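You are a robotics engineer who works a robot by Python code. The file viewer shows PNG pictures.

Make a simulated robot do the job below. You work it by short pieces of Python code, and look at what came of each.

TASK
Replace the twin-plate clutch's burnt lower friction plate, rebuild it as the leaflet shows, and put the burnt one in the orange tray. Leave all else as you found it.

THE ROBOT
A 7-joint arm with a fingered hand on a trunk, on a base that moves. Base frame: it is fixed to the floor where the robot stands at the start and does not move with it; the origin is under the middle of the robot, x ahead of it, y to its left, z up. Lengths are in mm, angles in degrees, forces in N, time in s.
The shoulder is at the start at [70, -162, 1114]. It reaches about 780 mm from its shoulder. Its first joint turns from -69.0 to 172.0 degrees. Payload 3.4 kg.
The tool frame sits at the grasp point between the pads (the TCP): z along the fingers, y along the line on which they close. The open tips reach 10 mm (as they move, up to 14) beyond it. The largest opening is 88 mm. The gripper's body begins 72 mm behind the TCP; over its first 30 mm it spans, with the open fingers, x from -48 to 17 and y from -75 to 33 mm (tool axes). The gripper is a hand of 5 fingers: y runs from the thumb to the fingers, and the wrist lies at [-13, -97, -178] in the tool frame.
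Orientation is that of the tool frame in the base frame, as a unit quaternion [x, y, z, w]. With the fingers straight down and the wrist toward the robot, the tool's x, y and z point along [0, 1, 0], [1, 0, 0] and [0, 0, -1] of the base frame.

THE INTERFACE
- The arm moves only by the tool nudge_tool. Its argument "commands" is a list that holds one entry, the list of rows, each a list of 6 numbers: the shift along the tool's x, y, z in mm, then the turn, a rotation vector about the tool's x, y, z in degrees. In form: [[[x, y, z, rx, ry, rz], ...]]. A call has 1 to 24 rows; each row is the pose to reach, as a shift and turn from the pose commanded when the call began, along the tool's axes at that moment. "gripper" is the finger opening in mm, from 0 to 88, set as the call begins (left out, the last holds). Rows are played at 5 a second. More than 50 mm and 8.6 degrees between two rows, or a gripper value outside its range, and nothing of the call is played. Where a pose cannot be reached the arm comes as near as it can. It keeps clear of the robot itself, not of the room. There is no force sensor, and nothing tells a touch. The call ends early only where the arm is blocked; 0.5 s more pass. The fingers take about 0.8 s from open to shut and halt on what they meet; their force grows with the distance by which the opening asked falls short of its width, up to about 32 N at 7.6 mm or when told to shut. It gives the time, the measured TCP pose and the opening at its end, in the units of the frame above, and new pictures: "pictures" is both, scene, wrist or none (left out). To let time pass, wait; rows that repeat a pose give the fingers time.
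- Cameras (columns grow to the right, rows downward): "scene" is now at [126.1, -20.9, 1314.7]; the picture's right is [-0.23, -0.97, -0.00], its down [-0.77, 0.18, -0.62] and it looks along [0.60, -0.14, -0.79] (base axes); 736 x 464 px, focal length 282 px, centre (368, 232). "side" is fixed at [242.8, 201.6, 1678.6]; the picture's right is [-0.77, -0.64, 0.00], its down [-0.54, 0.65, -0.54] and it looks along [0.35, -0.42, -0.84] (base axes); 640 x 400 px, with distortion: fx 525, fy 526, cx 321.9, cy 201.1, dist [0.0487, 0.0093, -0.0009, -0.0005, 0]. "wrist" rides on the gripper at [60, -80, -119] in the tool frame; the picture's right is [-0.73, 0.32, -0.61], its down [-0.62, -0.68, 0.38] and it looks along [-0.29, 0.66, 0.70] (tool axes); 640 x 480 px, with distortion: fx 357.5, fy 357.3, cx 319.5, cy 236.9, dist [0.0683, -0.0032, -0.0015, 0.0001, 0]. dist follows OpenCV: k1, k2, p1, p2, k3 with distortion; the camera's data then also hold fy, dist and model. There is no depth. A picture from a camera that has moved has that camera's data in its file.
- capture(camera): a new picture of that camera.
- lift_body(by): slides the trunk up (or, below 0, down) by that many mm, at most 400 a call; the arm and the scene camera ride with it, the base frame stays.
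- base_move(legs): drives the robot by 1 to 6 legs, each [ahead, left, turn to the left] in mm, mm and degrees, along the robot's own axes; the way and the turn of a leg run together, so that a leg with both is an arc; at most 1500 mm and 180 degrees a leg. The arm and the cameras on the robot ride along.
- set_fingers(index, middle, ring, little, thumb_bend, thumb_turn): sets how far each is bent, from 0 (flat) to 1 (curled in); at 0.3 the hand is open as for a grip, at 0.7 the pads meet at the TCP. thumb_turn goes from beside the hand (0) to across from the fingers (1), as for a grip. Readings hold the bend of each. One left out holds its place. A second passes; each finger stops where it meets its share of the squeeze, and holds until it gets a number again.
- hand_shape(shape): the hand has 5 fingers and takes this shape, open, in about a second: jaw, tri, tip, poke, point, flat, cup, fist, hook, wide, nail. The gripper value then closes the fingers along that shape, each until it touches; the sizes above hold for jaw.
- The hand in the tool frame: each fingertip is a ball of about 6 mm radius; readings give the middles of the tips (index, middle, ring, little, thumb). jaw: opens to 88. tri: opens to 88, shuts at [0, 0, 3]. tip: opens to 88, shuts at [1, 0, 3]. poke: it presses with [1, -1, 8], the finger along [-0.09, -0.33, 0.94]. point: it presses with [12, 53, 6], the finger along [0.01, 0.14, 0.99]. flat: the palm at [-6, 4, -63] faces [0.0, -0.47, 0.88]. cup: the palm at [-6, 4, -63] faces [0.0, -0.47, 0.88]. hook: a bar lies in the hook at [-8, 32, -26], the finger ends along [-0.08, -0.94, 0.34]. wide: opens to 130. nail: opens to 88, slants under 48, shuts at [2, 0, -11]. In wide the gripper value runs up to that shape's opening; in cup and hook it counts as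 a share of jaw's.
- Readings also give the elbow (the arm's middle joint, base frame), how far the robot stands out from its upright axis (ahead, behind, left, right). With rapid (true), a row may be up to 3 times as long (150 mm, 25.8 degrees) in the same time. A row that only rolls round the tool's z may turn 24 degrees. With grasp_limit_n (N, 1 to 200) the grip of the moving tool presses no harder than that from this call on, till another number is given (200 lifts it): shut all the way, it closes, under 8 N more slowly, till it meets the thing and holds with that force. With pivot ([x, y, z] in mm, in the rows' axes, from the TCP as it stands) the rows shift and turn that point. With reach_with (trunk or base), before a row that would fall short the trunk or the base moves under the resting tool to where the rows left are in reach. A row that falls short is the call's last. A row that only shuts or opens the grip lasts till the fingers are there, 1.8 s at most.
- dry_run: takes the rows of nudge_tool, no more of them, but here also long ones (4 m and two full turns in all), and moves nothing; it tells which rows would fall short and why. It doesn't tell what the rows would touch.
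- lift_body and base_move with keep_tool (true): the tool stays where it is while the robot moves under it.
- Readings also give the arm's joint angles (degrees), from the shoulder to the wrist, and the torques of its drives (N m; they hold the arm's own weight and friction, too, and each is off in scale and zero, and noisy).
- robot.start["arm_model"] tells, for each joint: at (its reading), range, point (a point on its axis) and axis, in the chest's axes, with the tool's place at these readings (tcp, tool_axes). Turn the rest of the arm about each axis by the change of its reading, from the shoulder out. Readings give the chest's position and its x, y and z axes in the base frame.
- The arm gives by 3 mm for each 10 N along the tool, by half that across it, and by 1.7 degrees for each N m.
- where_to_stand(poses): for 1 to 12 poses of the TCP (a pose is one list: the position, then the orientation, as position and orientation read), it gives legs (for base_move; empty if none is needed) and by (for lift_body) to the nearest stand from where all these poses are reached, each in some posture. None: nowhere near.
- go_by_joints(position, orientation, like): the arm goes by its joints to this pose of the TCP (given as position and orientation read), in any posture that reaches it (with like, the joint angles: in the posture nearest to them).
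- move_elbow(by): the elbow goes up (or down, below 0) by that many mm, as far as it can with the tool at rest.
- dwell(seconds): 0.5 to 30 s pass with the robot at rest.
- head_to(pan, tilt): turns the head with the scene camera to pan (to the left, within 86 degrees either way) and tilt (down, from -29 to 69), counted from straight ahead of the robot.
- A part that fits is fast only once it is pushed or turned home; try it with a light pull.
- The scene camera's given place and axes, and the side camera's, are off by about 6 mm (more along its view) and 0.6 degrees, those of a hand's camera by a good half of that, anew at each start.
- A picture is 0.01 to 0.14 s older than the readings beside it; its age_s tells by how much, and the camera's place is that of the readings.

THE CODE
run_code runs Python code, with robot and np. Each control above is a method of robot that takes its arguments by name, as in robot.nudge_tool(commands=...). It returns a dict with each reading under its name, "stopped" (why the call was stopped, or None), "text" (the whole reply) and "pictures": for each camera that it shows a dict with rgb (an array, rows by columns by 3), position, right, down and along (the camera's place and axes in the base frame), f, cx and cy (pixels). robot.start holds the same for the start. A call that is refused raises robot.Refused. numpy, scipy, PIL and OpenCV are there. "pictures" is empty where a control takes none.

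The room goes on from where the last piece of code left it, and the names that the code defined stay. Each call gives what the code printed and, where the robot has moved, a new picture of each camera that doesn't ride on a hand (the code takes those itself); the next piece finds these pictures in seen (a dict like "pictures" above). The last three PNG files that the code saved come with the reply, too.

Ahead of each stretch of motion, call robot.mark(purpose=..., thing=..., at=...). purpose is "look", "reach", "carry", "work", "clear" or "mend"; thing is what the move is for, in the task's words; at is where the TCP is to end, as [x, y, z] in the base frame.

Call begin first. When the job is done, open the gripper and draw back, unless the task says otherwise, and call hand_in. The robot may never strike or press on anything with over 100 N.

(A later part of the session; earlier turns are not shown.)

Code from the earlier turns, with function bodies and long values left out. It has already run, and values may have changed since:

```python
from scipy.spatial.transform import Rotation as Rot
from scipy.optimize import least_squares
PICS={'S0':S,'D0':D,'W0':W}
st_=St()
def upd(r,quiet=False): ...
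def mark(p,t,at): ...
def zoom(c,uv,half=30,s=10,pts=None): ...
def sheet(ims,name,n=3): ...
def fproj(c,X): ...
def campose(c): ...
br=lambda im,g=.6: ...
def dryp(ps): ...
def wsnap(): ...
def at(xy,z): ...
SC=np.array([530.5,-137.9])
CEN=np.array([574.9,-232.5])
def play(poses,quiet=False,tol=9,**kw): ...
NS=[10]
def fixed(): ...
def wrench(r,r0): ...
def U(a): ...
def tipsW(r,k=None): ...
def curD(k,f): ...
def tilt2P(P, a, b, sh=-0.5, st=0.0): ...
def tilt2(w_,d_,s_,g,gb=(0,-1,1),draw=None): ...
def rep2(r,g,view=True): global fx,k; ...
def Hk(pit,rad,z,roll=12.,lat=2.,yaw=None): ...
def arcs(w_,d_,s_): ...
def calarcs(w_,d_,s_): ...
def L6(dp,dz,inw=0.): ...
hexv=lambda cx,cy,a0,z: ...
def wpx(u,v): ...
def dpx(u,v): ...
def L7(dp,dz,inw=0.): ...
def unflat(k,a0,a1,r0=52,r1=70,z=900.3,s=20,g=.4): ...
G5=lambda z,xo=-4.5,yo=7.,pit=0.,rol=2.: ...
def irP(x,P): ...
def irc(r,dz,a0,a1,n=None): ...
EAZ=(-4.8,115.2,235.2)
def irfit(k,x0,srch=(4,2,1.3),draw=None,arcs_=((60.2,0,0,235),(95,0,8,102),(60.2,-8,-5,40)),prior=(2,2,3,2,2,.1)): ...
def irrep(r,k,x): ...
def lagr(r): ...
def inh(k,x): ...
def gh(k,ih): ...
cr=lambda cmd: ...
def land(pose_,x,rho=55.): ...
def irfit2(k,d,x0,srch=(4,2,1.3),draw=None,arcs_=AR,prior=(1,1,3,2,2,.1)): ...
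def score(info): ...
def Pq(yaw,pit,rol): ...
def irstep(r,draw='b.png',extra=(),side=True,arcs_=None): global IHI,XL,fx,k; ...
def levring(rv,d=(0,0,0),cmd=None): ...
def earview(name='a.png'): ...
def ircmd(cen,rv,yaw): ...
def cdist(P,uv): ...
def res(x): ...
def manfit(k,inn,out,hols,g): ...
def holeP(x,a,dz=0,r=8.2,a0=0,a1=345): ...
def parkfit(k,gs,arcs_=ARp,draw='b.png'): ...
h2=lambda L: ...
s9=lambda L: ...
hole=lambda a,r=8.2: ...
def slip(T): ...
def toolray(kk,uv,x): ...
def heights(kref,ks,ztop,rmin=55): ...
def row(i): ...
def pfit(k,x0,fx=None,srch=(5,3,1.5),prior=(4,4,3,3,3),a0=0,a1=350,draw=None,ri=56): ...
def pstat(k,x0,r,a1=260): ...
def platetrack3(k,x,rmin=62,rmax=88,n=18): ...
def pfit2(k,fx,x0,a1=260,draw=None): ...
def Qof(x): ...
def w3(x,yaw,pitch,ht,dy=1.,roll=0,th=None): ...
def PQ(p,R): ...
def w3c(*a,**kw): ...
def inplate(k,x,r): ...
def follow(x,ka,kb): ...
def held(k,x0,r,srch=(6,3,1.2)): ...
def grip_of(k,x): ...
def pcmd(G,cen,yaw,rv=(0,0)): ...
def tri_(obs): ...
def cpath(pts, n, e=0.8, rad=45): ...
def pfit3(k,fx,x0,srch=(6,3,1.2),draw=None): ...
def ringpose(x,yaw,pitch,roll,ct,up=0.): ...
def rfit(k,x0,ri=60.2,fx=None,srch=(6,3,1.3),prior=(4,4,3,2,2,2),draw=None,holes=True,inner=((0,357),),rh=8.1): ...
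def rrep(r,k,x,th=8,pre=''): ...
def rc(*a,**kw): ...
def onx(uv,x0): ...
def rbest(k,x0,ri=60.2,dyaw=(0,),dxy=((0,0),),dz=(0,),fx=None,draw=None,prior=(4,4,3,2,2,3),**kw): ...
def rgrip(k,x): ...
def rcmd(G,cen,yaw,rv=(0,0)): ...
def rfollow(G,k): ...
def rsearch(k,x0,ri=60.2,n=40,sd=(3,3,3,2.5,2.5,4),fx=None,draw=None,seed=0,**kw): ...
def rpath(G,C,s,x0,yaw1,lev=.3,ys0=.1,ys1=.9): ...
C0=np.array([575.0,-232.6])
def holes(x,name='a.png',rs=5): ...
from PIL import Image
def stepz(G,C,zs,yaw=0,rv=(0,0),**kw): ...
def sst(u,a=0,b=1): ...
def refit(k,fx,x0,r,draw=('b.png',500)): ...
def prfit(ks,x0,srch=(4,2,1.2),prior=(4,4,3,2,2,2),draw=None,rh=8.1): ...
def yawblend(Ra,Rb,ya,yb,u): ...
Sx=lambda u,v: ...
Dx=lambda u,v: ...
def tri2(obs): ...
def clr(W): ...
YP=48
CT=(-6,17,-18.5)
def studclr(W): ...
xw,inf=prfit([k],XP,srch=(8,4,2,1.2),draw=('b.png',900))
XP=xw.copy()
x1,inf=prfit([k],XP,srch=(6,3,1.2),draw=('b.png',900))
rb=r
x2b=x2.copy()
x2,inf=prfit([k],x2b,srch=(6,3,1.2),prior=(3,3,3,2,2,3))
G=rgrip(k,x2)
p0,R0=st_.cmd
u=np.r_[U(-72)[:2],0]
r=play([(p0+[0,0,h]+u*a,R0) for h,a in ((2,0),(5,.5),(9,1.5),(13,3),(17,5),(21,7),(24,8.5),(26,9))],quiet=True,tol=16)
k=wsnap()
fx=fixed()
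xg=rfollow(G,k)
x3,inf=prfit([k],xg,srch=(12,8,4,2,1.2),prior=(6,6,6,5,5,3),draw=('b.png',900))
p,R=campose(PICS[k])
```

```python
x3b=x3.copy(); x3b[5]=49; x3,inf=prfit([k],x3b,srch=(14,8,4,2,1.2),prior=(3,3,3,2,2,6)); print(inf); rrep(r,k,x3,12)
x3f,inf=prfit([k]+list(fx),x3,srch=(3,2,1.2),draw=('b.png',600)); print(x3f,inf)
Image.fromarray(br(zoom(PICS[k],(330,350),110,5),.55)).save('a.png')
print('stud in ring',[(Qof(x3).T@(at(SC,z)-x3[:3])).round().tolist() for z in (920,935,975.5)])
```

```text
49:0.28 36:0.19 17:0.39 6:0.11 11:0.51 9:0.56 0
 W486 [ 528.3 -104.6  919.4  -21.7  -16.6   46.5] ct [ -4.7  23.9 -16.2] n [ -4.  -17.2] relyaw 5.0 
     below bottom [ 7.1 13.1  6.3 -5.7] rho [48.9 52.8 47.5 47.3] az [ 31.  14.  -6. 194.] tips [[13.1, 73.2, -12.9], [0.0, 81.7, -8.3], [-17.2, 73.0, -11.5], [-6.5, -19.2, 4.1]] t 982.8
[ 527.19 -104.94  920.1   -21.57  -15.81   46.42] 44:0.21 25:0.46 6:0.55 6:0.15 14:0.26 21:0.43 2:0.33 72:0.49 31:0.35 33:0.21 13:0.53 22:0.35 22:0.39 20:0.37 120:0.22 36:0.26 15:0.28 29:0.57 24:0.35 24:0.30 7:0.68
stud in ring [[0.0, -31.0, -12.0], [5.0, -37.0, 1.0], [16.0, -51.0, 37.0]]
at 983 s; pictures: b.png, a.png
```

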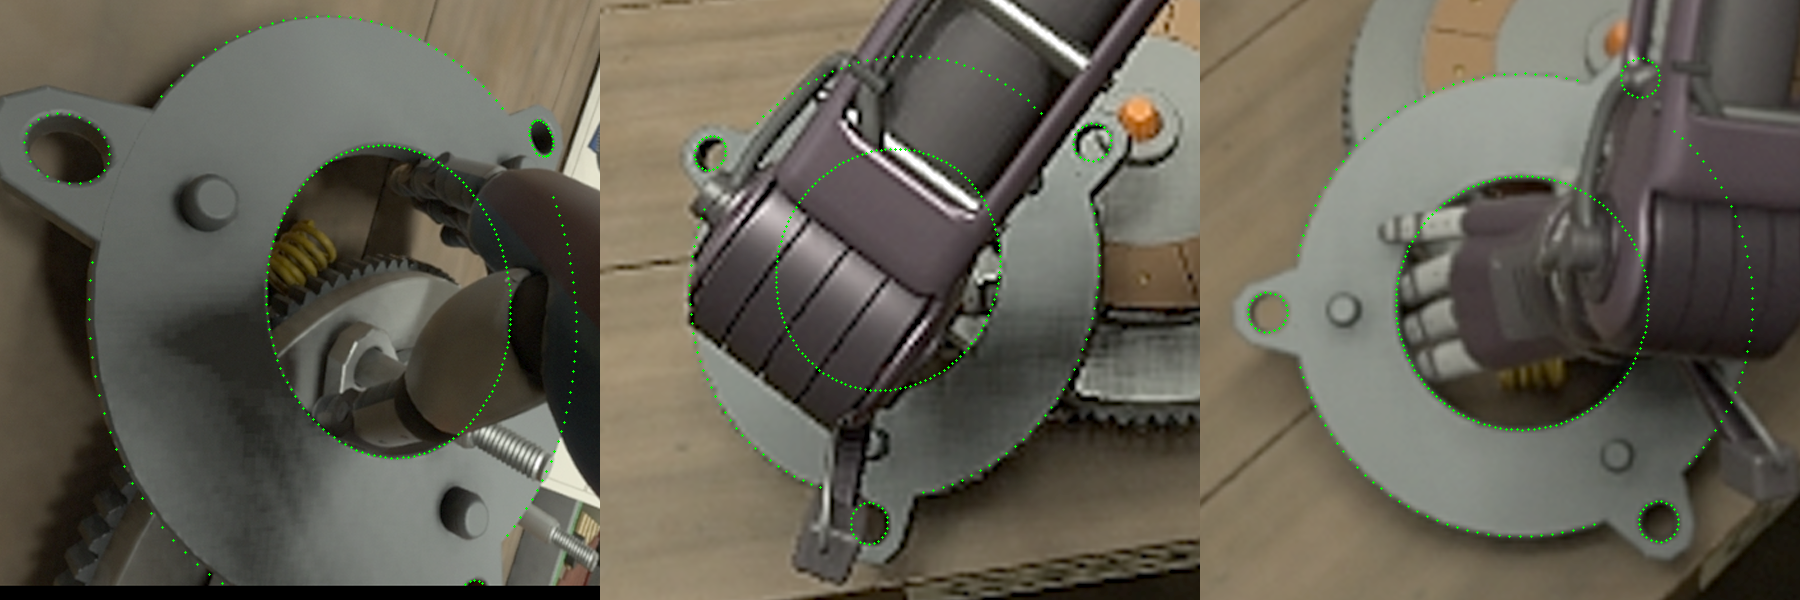

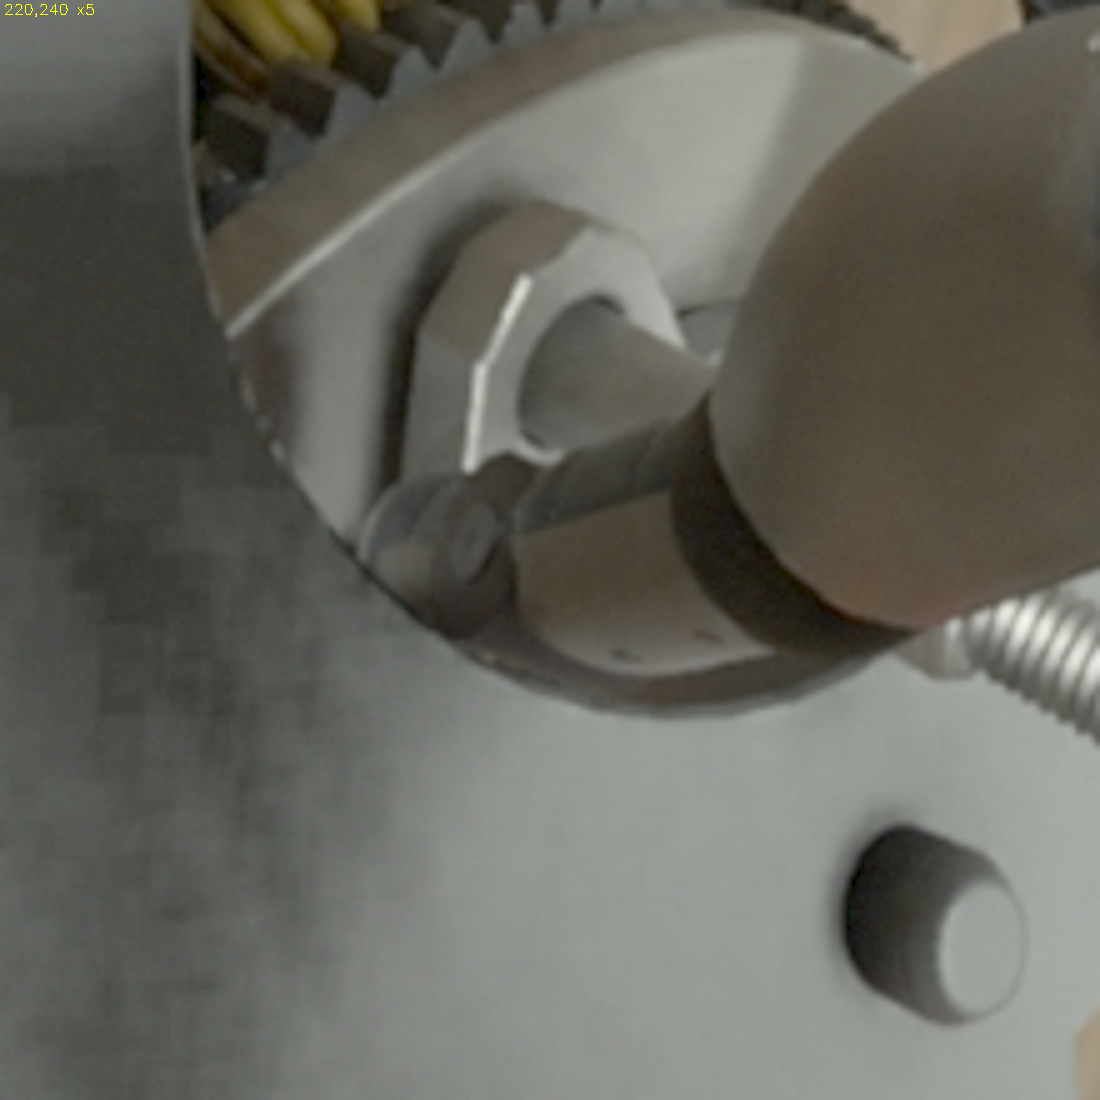

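```python
x3=(x3+x3f)/2; G=rgrip(k,x3)
ps=[]
for t in np.linspace(0,1,13)[1:]:
    s=.7*sst(t)+.3*t; ps.append(rcmd(G,x3[:3]+(np.array([532,-115,951])-x3[:3])*s,x3[5]+(36-x3[5])*s*s,x3[3:5]*(1-s)))
print(rcmd(G,x3[:3],x3[5],x3[3:5])[0]-st_.cmd[0]); print(dryp(ps+[rcmd(G,[548,-168,996],10),rcmd(G,at(C0,997),0),rcmd(G,at(C0,940),0)]).split('fingertips')[0])
r=play(ps,quiet=True,tol=16)
k=wsnap(); fx=fixed(); xg=rfollow(G,k); print(xg)
x4,inf=prfit([k],xg,srch=(12,8,4,2,1.2),prior=(6,6,6,5,5,3),draw=('b.png',900)); print(inf,r['bend']); rrep(r,k,x4,12); print(r['fingertips'][3],r['joint angles'])
```

```text
[ 0. -0.  0.]
every row is in reach

[ 531.26 -116.75  950.76    0.05   -0.13   35.93]
12:0.28 0 5:0.16 2:0.16 11:0.58 2:0.30 5:0.24 [0.02, 0.0, 0.0, 0.0, 0.12, 1.0]
 W487 [ 532.9 -117.3  950.3   -0.2    1.9   37.1] ct [ -6.   24.3 -16.1] n [ -5.5 -15.4] relyaw -3.5 
     below bottom [  2.    5.7  -2.2 -26.9] rho [54.9 61.3 60.2 87.8] az [ 15.  -4. -20. 181.] tips [[8.3, 79.1, -18.3], [-9.7, 88.0, -15.1], [-26.6, 81.6, -19.8], [-7.8, -64.2, -6.7]] t 985.5
[-44.9, 64.0, -30.4] [101.4, 34.1, -123.8, 126.2, 59.2, -54.7, 60.3]
at 986 s; pictures: scene, side, b.png
```

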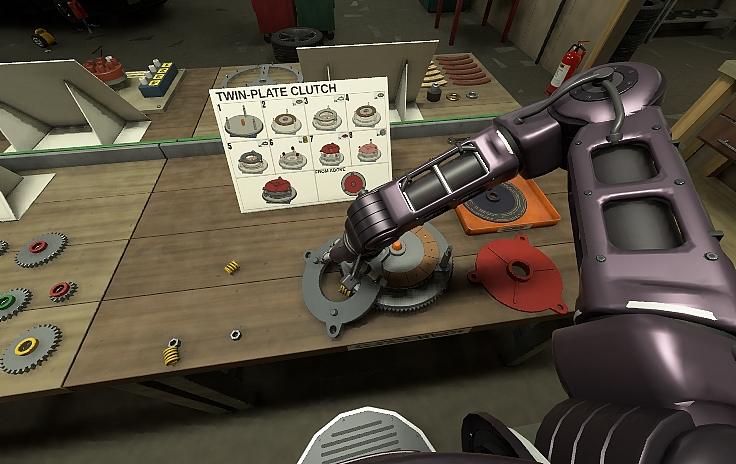

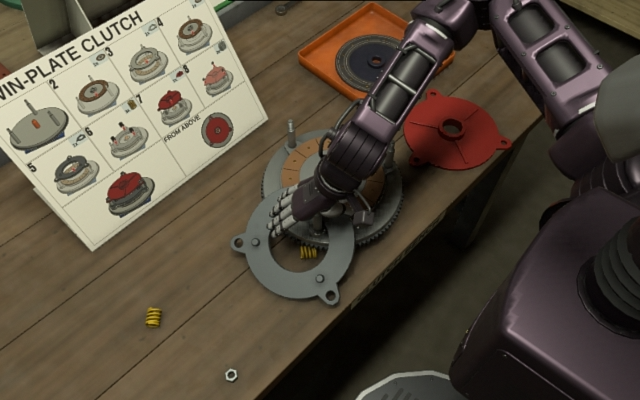

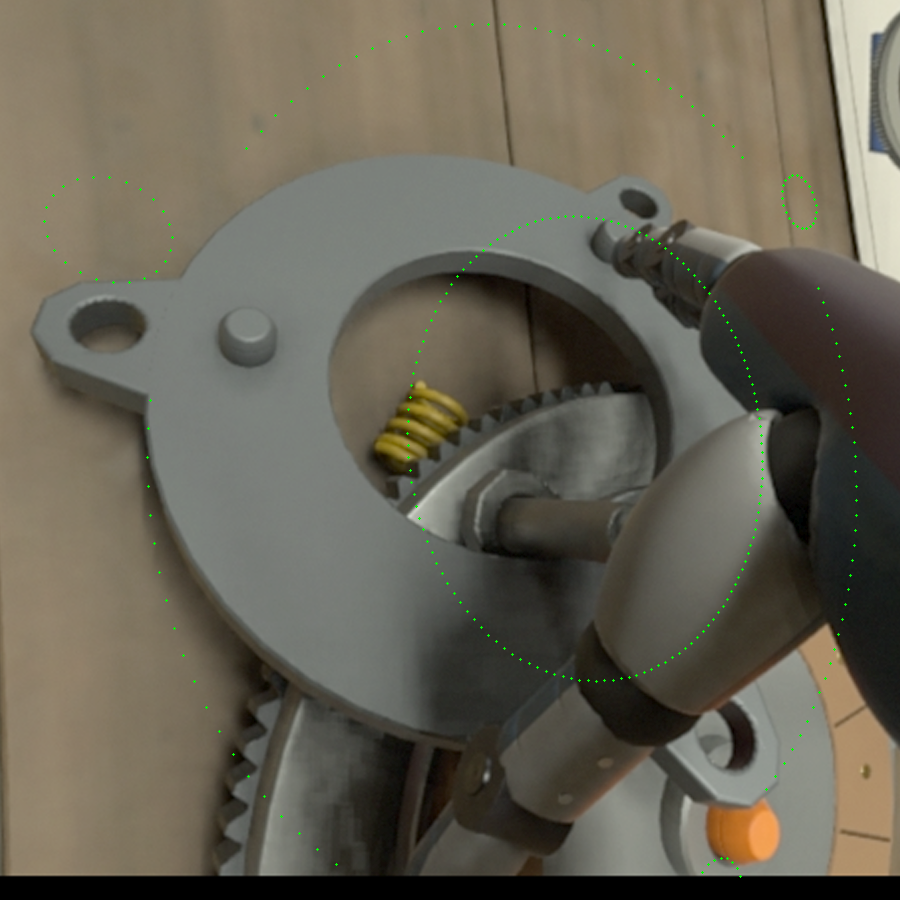

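```python
best=None
for yw in (40,46,52):
    x0=XP.copy(); x0[5]=yw; xx,inf=prfit([k]+list(fx),x0,srch=(10,6,3,2,1.2),prior=(6,6,6,4,4,6)); print(xx,inf)
xp,inf=prfit([k]+list(fx),xx,srch=(4,2,1.2),draw=('b.png',600)); print(xp,inf)
p,R=campose(PICS[k]); print('stud in tool',[(R.T@(at(SC,z)-p)).round().tolist() for z in (915,945,975.5)],tipsW(r,k))
```

```text
[520.2  -99.38 896.57 -28.91  -9.7   37.95] 9:0.36 2:0.56 2:0.47 0 8:0.45 4:0.17 5:0.08 45:0.53 11:0.50 16:0.47 20:0.42 7:0.54 4:0.33 8:0.37 25:0.51 8:0.38 10:0.53 6:0.48 9:0.50 7:0.75 8:0.24
[520.87 -95.43 896.92 -33.67 -11.96  41.11] 10:0.27 2:0.31 0 0 9:0.42 4:0.41 2:0.28 52:0.56 13:0.48 19:0.45 15:0.26 9:0.43 6:0.71 11:0.67 26:0.50 8:0.35 8:0.38 5:0.42 8:0.48 6:0.39 13:0.24
[517.57 -96.87 899.45 -29.75 -15.95  49.08] 4:0.63 8:0.33 1:0.15 2:0.16 3:0.94 3:0.16 8:0.65 52:0.54 18:0.56 21:0.27 17:0.39 7:0.47 7:0.34 18:0.23 34:0.65 11:0.38 9:0.29 6:0.37 6:0.68 11:0.28 13:0.52
[518.14 -96.86 898.62 -29.44 -17.01  49.41] 4:0.58 13:0.30 1:0.89 2:0.74 0 4:0.34 6:0.31 52:0.51 18:0.56 17:0.21 13:0.25 9:0.31 6:0.35 16:0.16 29:0.68 8:0.44 9:0.75 8:0.42 5:0.69 10:0.33 11:0.44
stud in tool [[-17.0, 20.0, 23.0], [-19.0, 11.0, -5.0], [-22.0, 2.0, -35.0]] [[ 563.5  -72.   935.1]
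 [ 581.4  -80.6  930.8]
 [ 588.8  -95.9  938.5]
 [ 590.1 -117.8  955.2]
 [ 468.3 -176.   967.5]]
at 986 s; pictures: b.png
```

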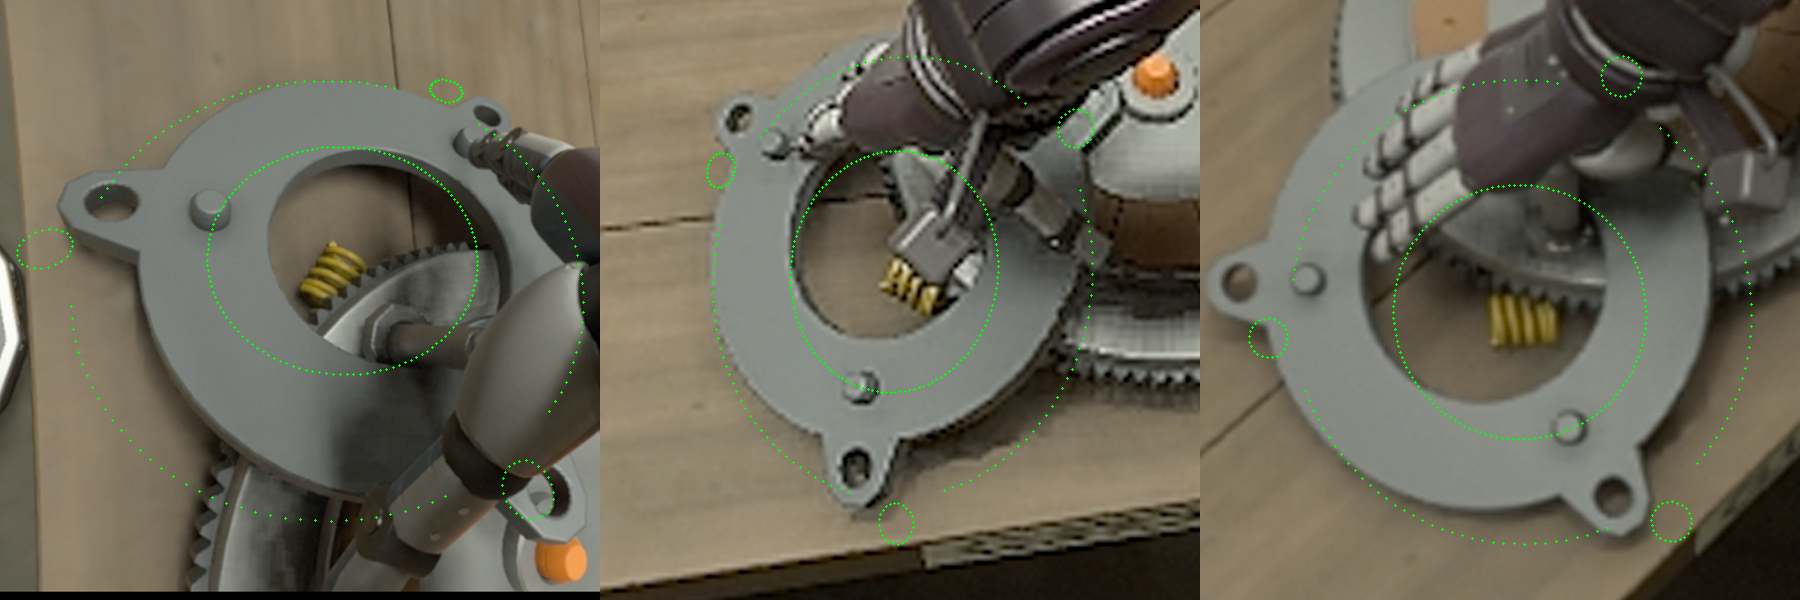

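```python
S_,D_=fx
sheet([br(zoom(PICS[S_],(350,280),65,6),.8),br(zoom(PICS[D_],(290,245),65,6),.7)],'a.png',2)
Image.fromarray(br(PICS[k]['rgb'],.8)).resize((1280,960),Image.LANCZOS).save('w.png')
```

```text
at 986 s; pictures: a.png, w.png
```

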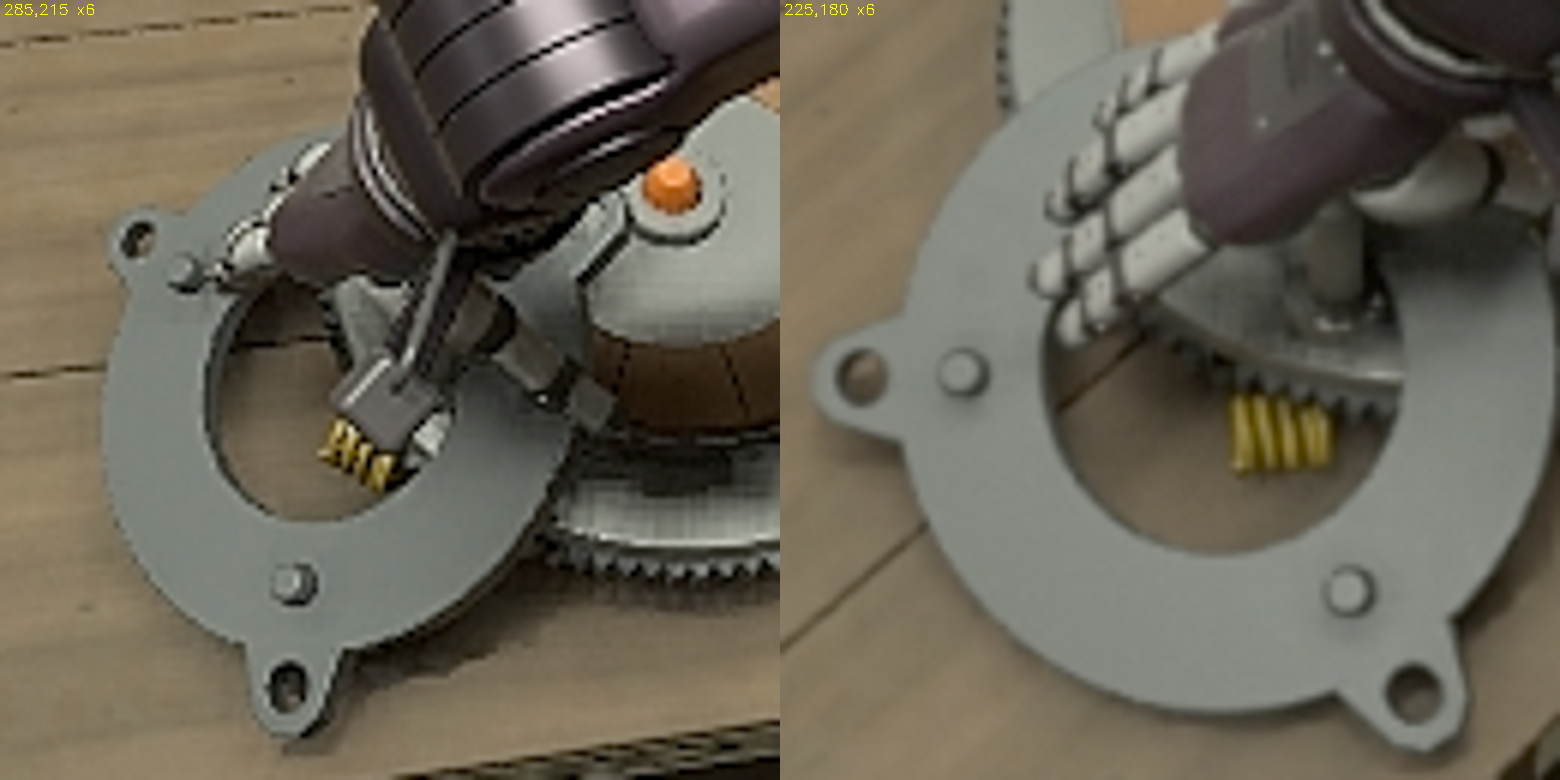

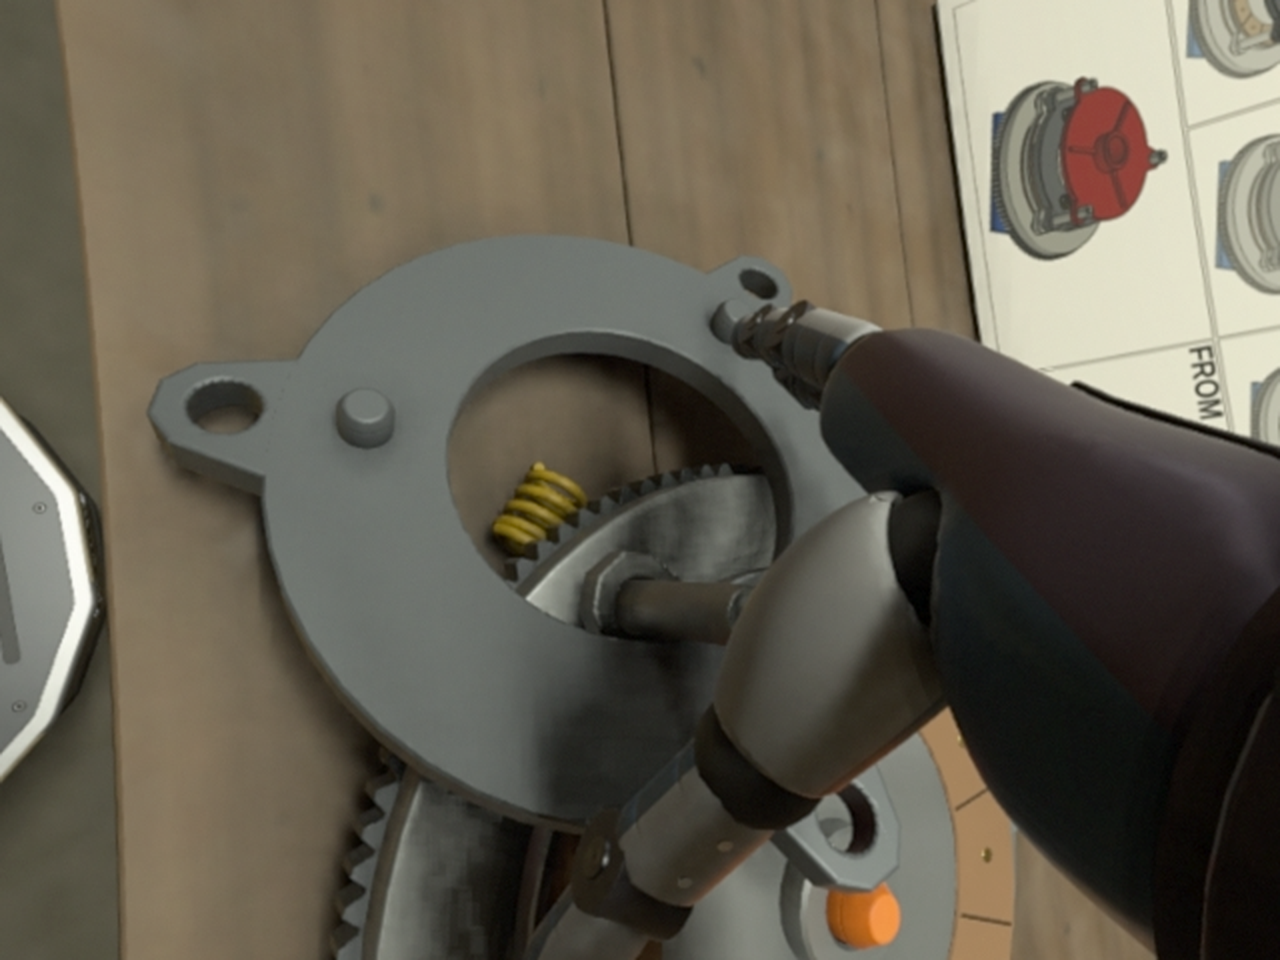

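```python
cS,cD,cW=PICS[S_],PICS[D_],PICS[k]
Sx=lambda u,v:np.array([285+(u+.5)/6-.5,215+(v+.5)/6-.5]); Dx=lambda u,v:np.array([225+(u-780+.5)/6-.5,180+(v+.5)/6-.5]); Wx=lambda u,v:(np.array([u,v])+.5)/2-.5
obs=[(cS,0,Sx(138,237)),(cD,0,Dx(860,377)),(cW,0,Wx(758,283)),(cS,1,Sx(288,682)),(cD,1,Dx(1414,694)),(cW,1,Wx(225,405)),(cW,2,Wx(845,818))]
o=least_squares(lambda x:np.concatenate([fproj(c,irP(x,(105*U(EAZ[i]))[None]))[0]-uv for c,i,uv in obs]),np.r_[XP[:5],45]); print(o.x,o.fun.round(1))
xp,inf=prfit([k]+list(fx),o.x,srch=(4,2,1.2),draw=('b.png',600)); print(xp,inf)
n=Qof(xp)[:,2]; print(np.degrees(np.arccos(n[2])),np.degrees(np.arctan2(n[1],n[0])),np.linalg.norm(xp[:2]-CEN[:2]))
Pb=irP(xp,irc(95,-12,0,355)); i=Pb[:,2].argmin(); print('lowest rim',Pb[i],[irP(xp,(np.r_[120*U(a)[:2],-12])[None]).round(1) for a in EAZ])
print('stud in ring',[(Qof(xp).T@(at(SC,z)-xp[:3])).round().tolist() for z in (910,925,975.5)])
```

```text
[ 540.42 -100.44  900.31  -24.54   -6.08   43.69] [ 0.3  0.8  0.5  0.2  0.6  0.1  0.1  0.7  0.3 -0.5  0.  -0.1 -0.1 -0.3]
[ 540.36 -100.02  899.5   -25.73   -7.04   43.41] 66:0.29 35:0.23 6:0.46 0 18:0.62 20:0.23 16:0.23 112:0.28 36:0.25 28:0.37 21:0.36 23:0.35 24:0.22 14:0.78 106:0.22 36:0.22 28:0.18 31:0.29 24:0.19 24:0.11 12:0.42
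26.68024530027722 105.30854000252766 136.9113796945204
lowest rim [517.7  -23.81 846.13] [array([[636.9, -35.2, 867.5]]), array([[432.1, -68.8, 856.6]]), array([[ 556.4, -211.6,  942.3]])]
stud in ring [[-10.0, -39.0, -6.0], [-8.0, -45.0, 8.0], [-2.0, -67.0, 53.0]]
at 986 s; pictures: b.png
```

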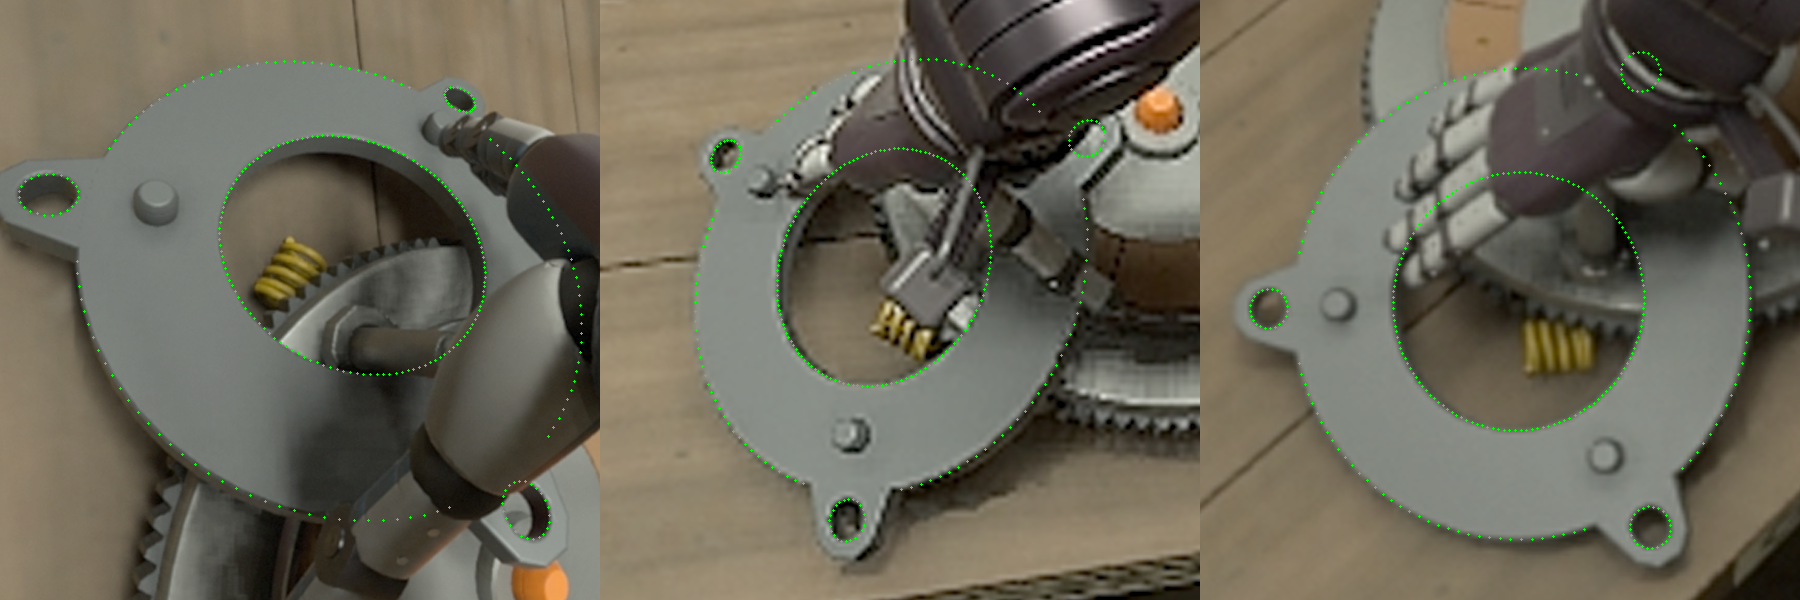

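```python
print(NS[0],[ (kk,PICS[kk].get('time')) for kk in list(PICS)[-24:]])
a=PICS['D%d'%(NS[0]-4)]['rgb']; b=PICS[D_]['rgb']
Image.fromarray(np.vstack([br(a,.5),br(b,.5)])).resize((1280,1600),Image.LANCZOS).save('a.png')
Image.fromarray(br(PICS[S_]['rgb'][230:464,60:640],.45)).resize((1740,702),Image.LANCZOS).save('b.png')
```

```text
168 [('W476', None), ('S163', None), ('D163', None), ('W477', None), ('S164', None), ('D164', None), ('W478', None), ('W479', None), ('W480', None), ('W481', None), ('W482', None), ('S165', None), ('D165', None), ('W483', None), ('S166', None), ('D166', None), ('W484', None), ('W485', None), ('W486', None), ('S167', None), ('D167', None), ('W487', None), ('S168', None), ('D168', None)]
at 986 s; pictures: a.png, b.png
```

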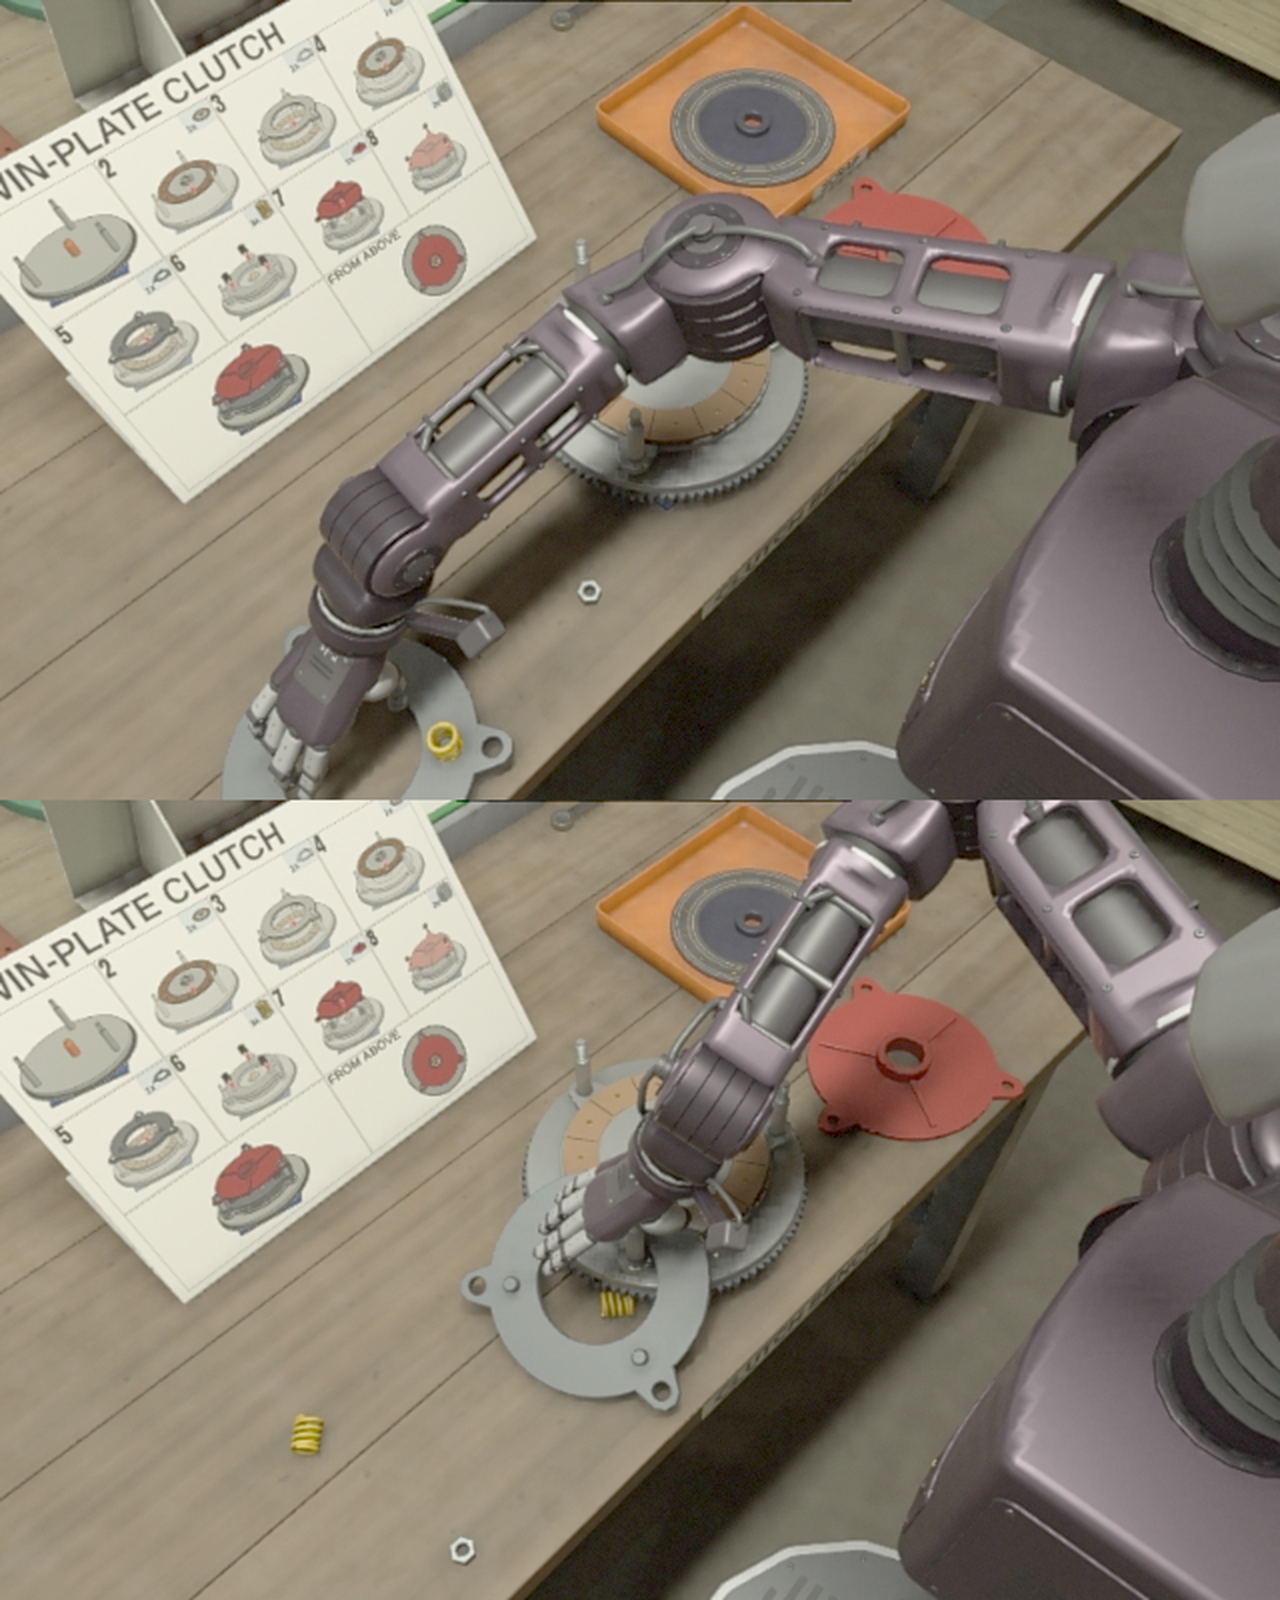

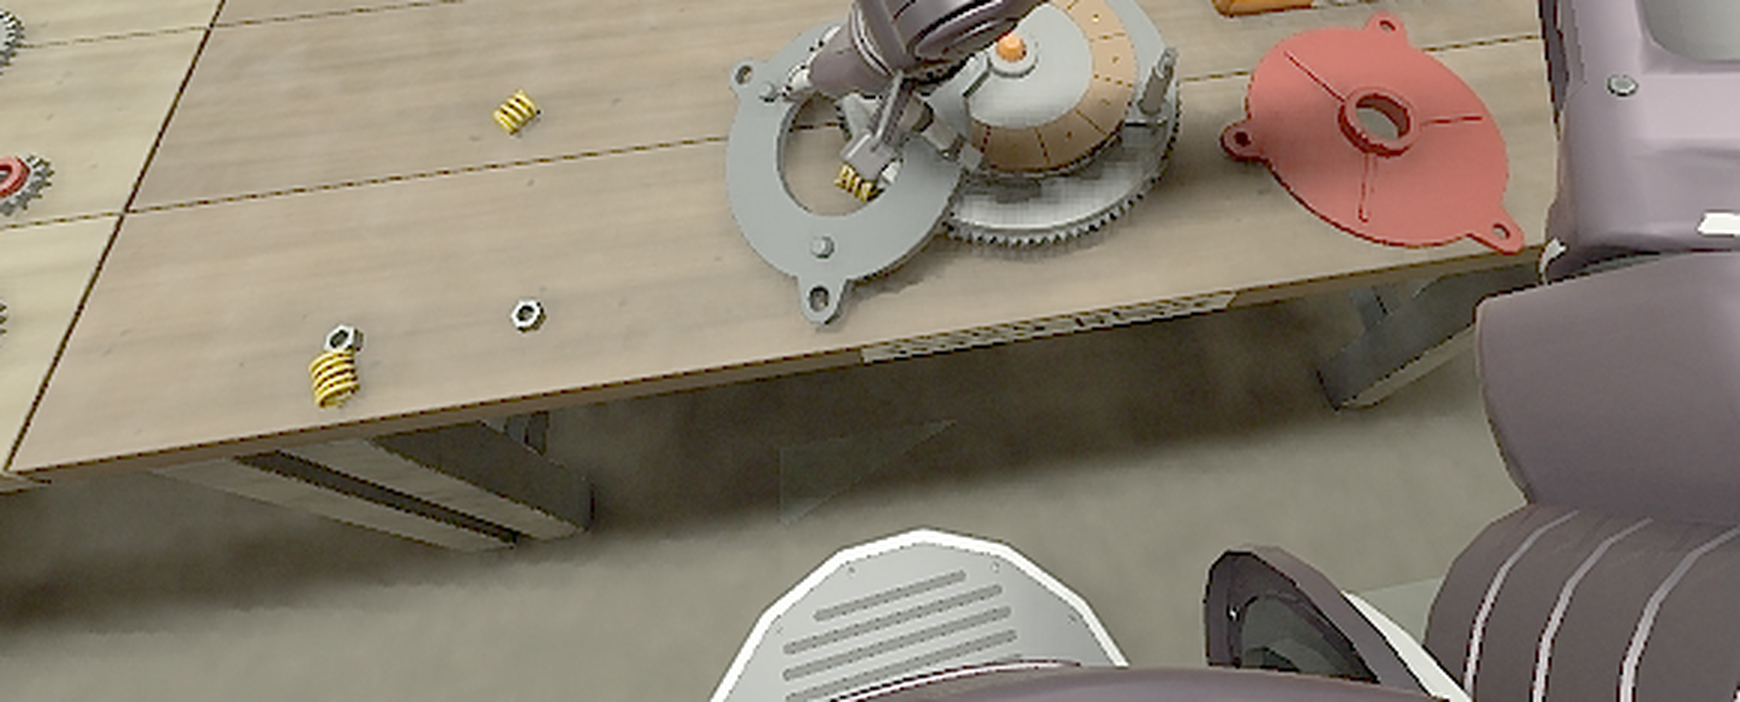

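```python
t=[br(zoom(PICS[kk],(385,215),65,6),.5) for kk in ('W467','W468','W477','W482')]
sheet(t,'a.png',2)
t=[br(zoom(PICS[kk],(330,350),110,4),.55) for kk in ('W467','W468')]
sheet(t,'b.png',2)
```

```text
at 986 s; pictures: a.png, b.png
```

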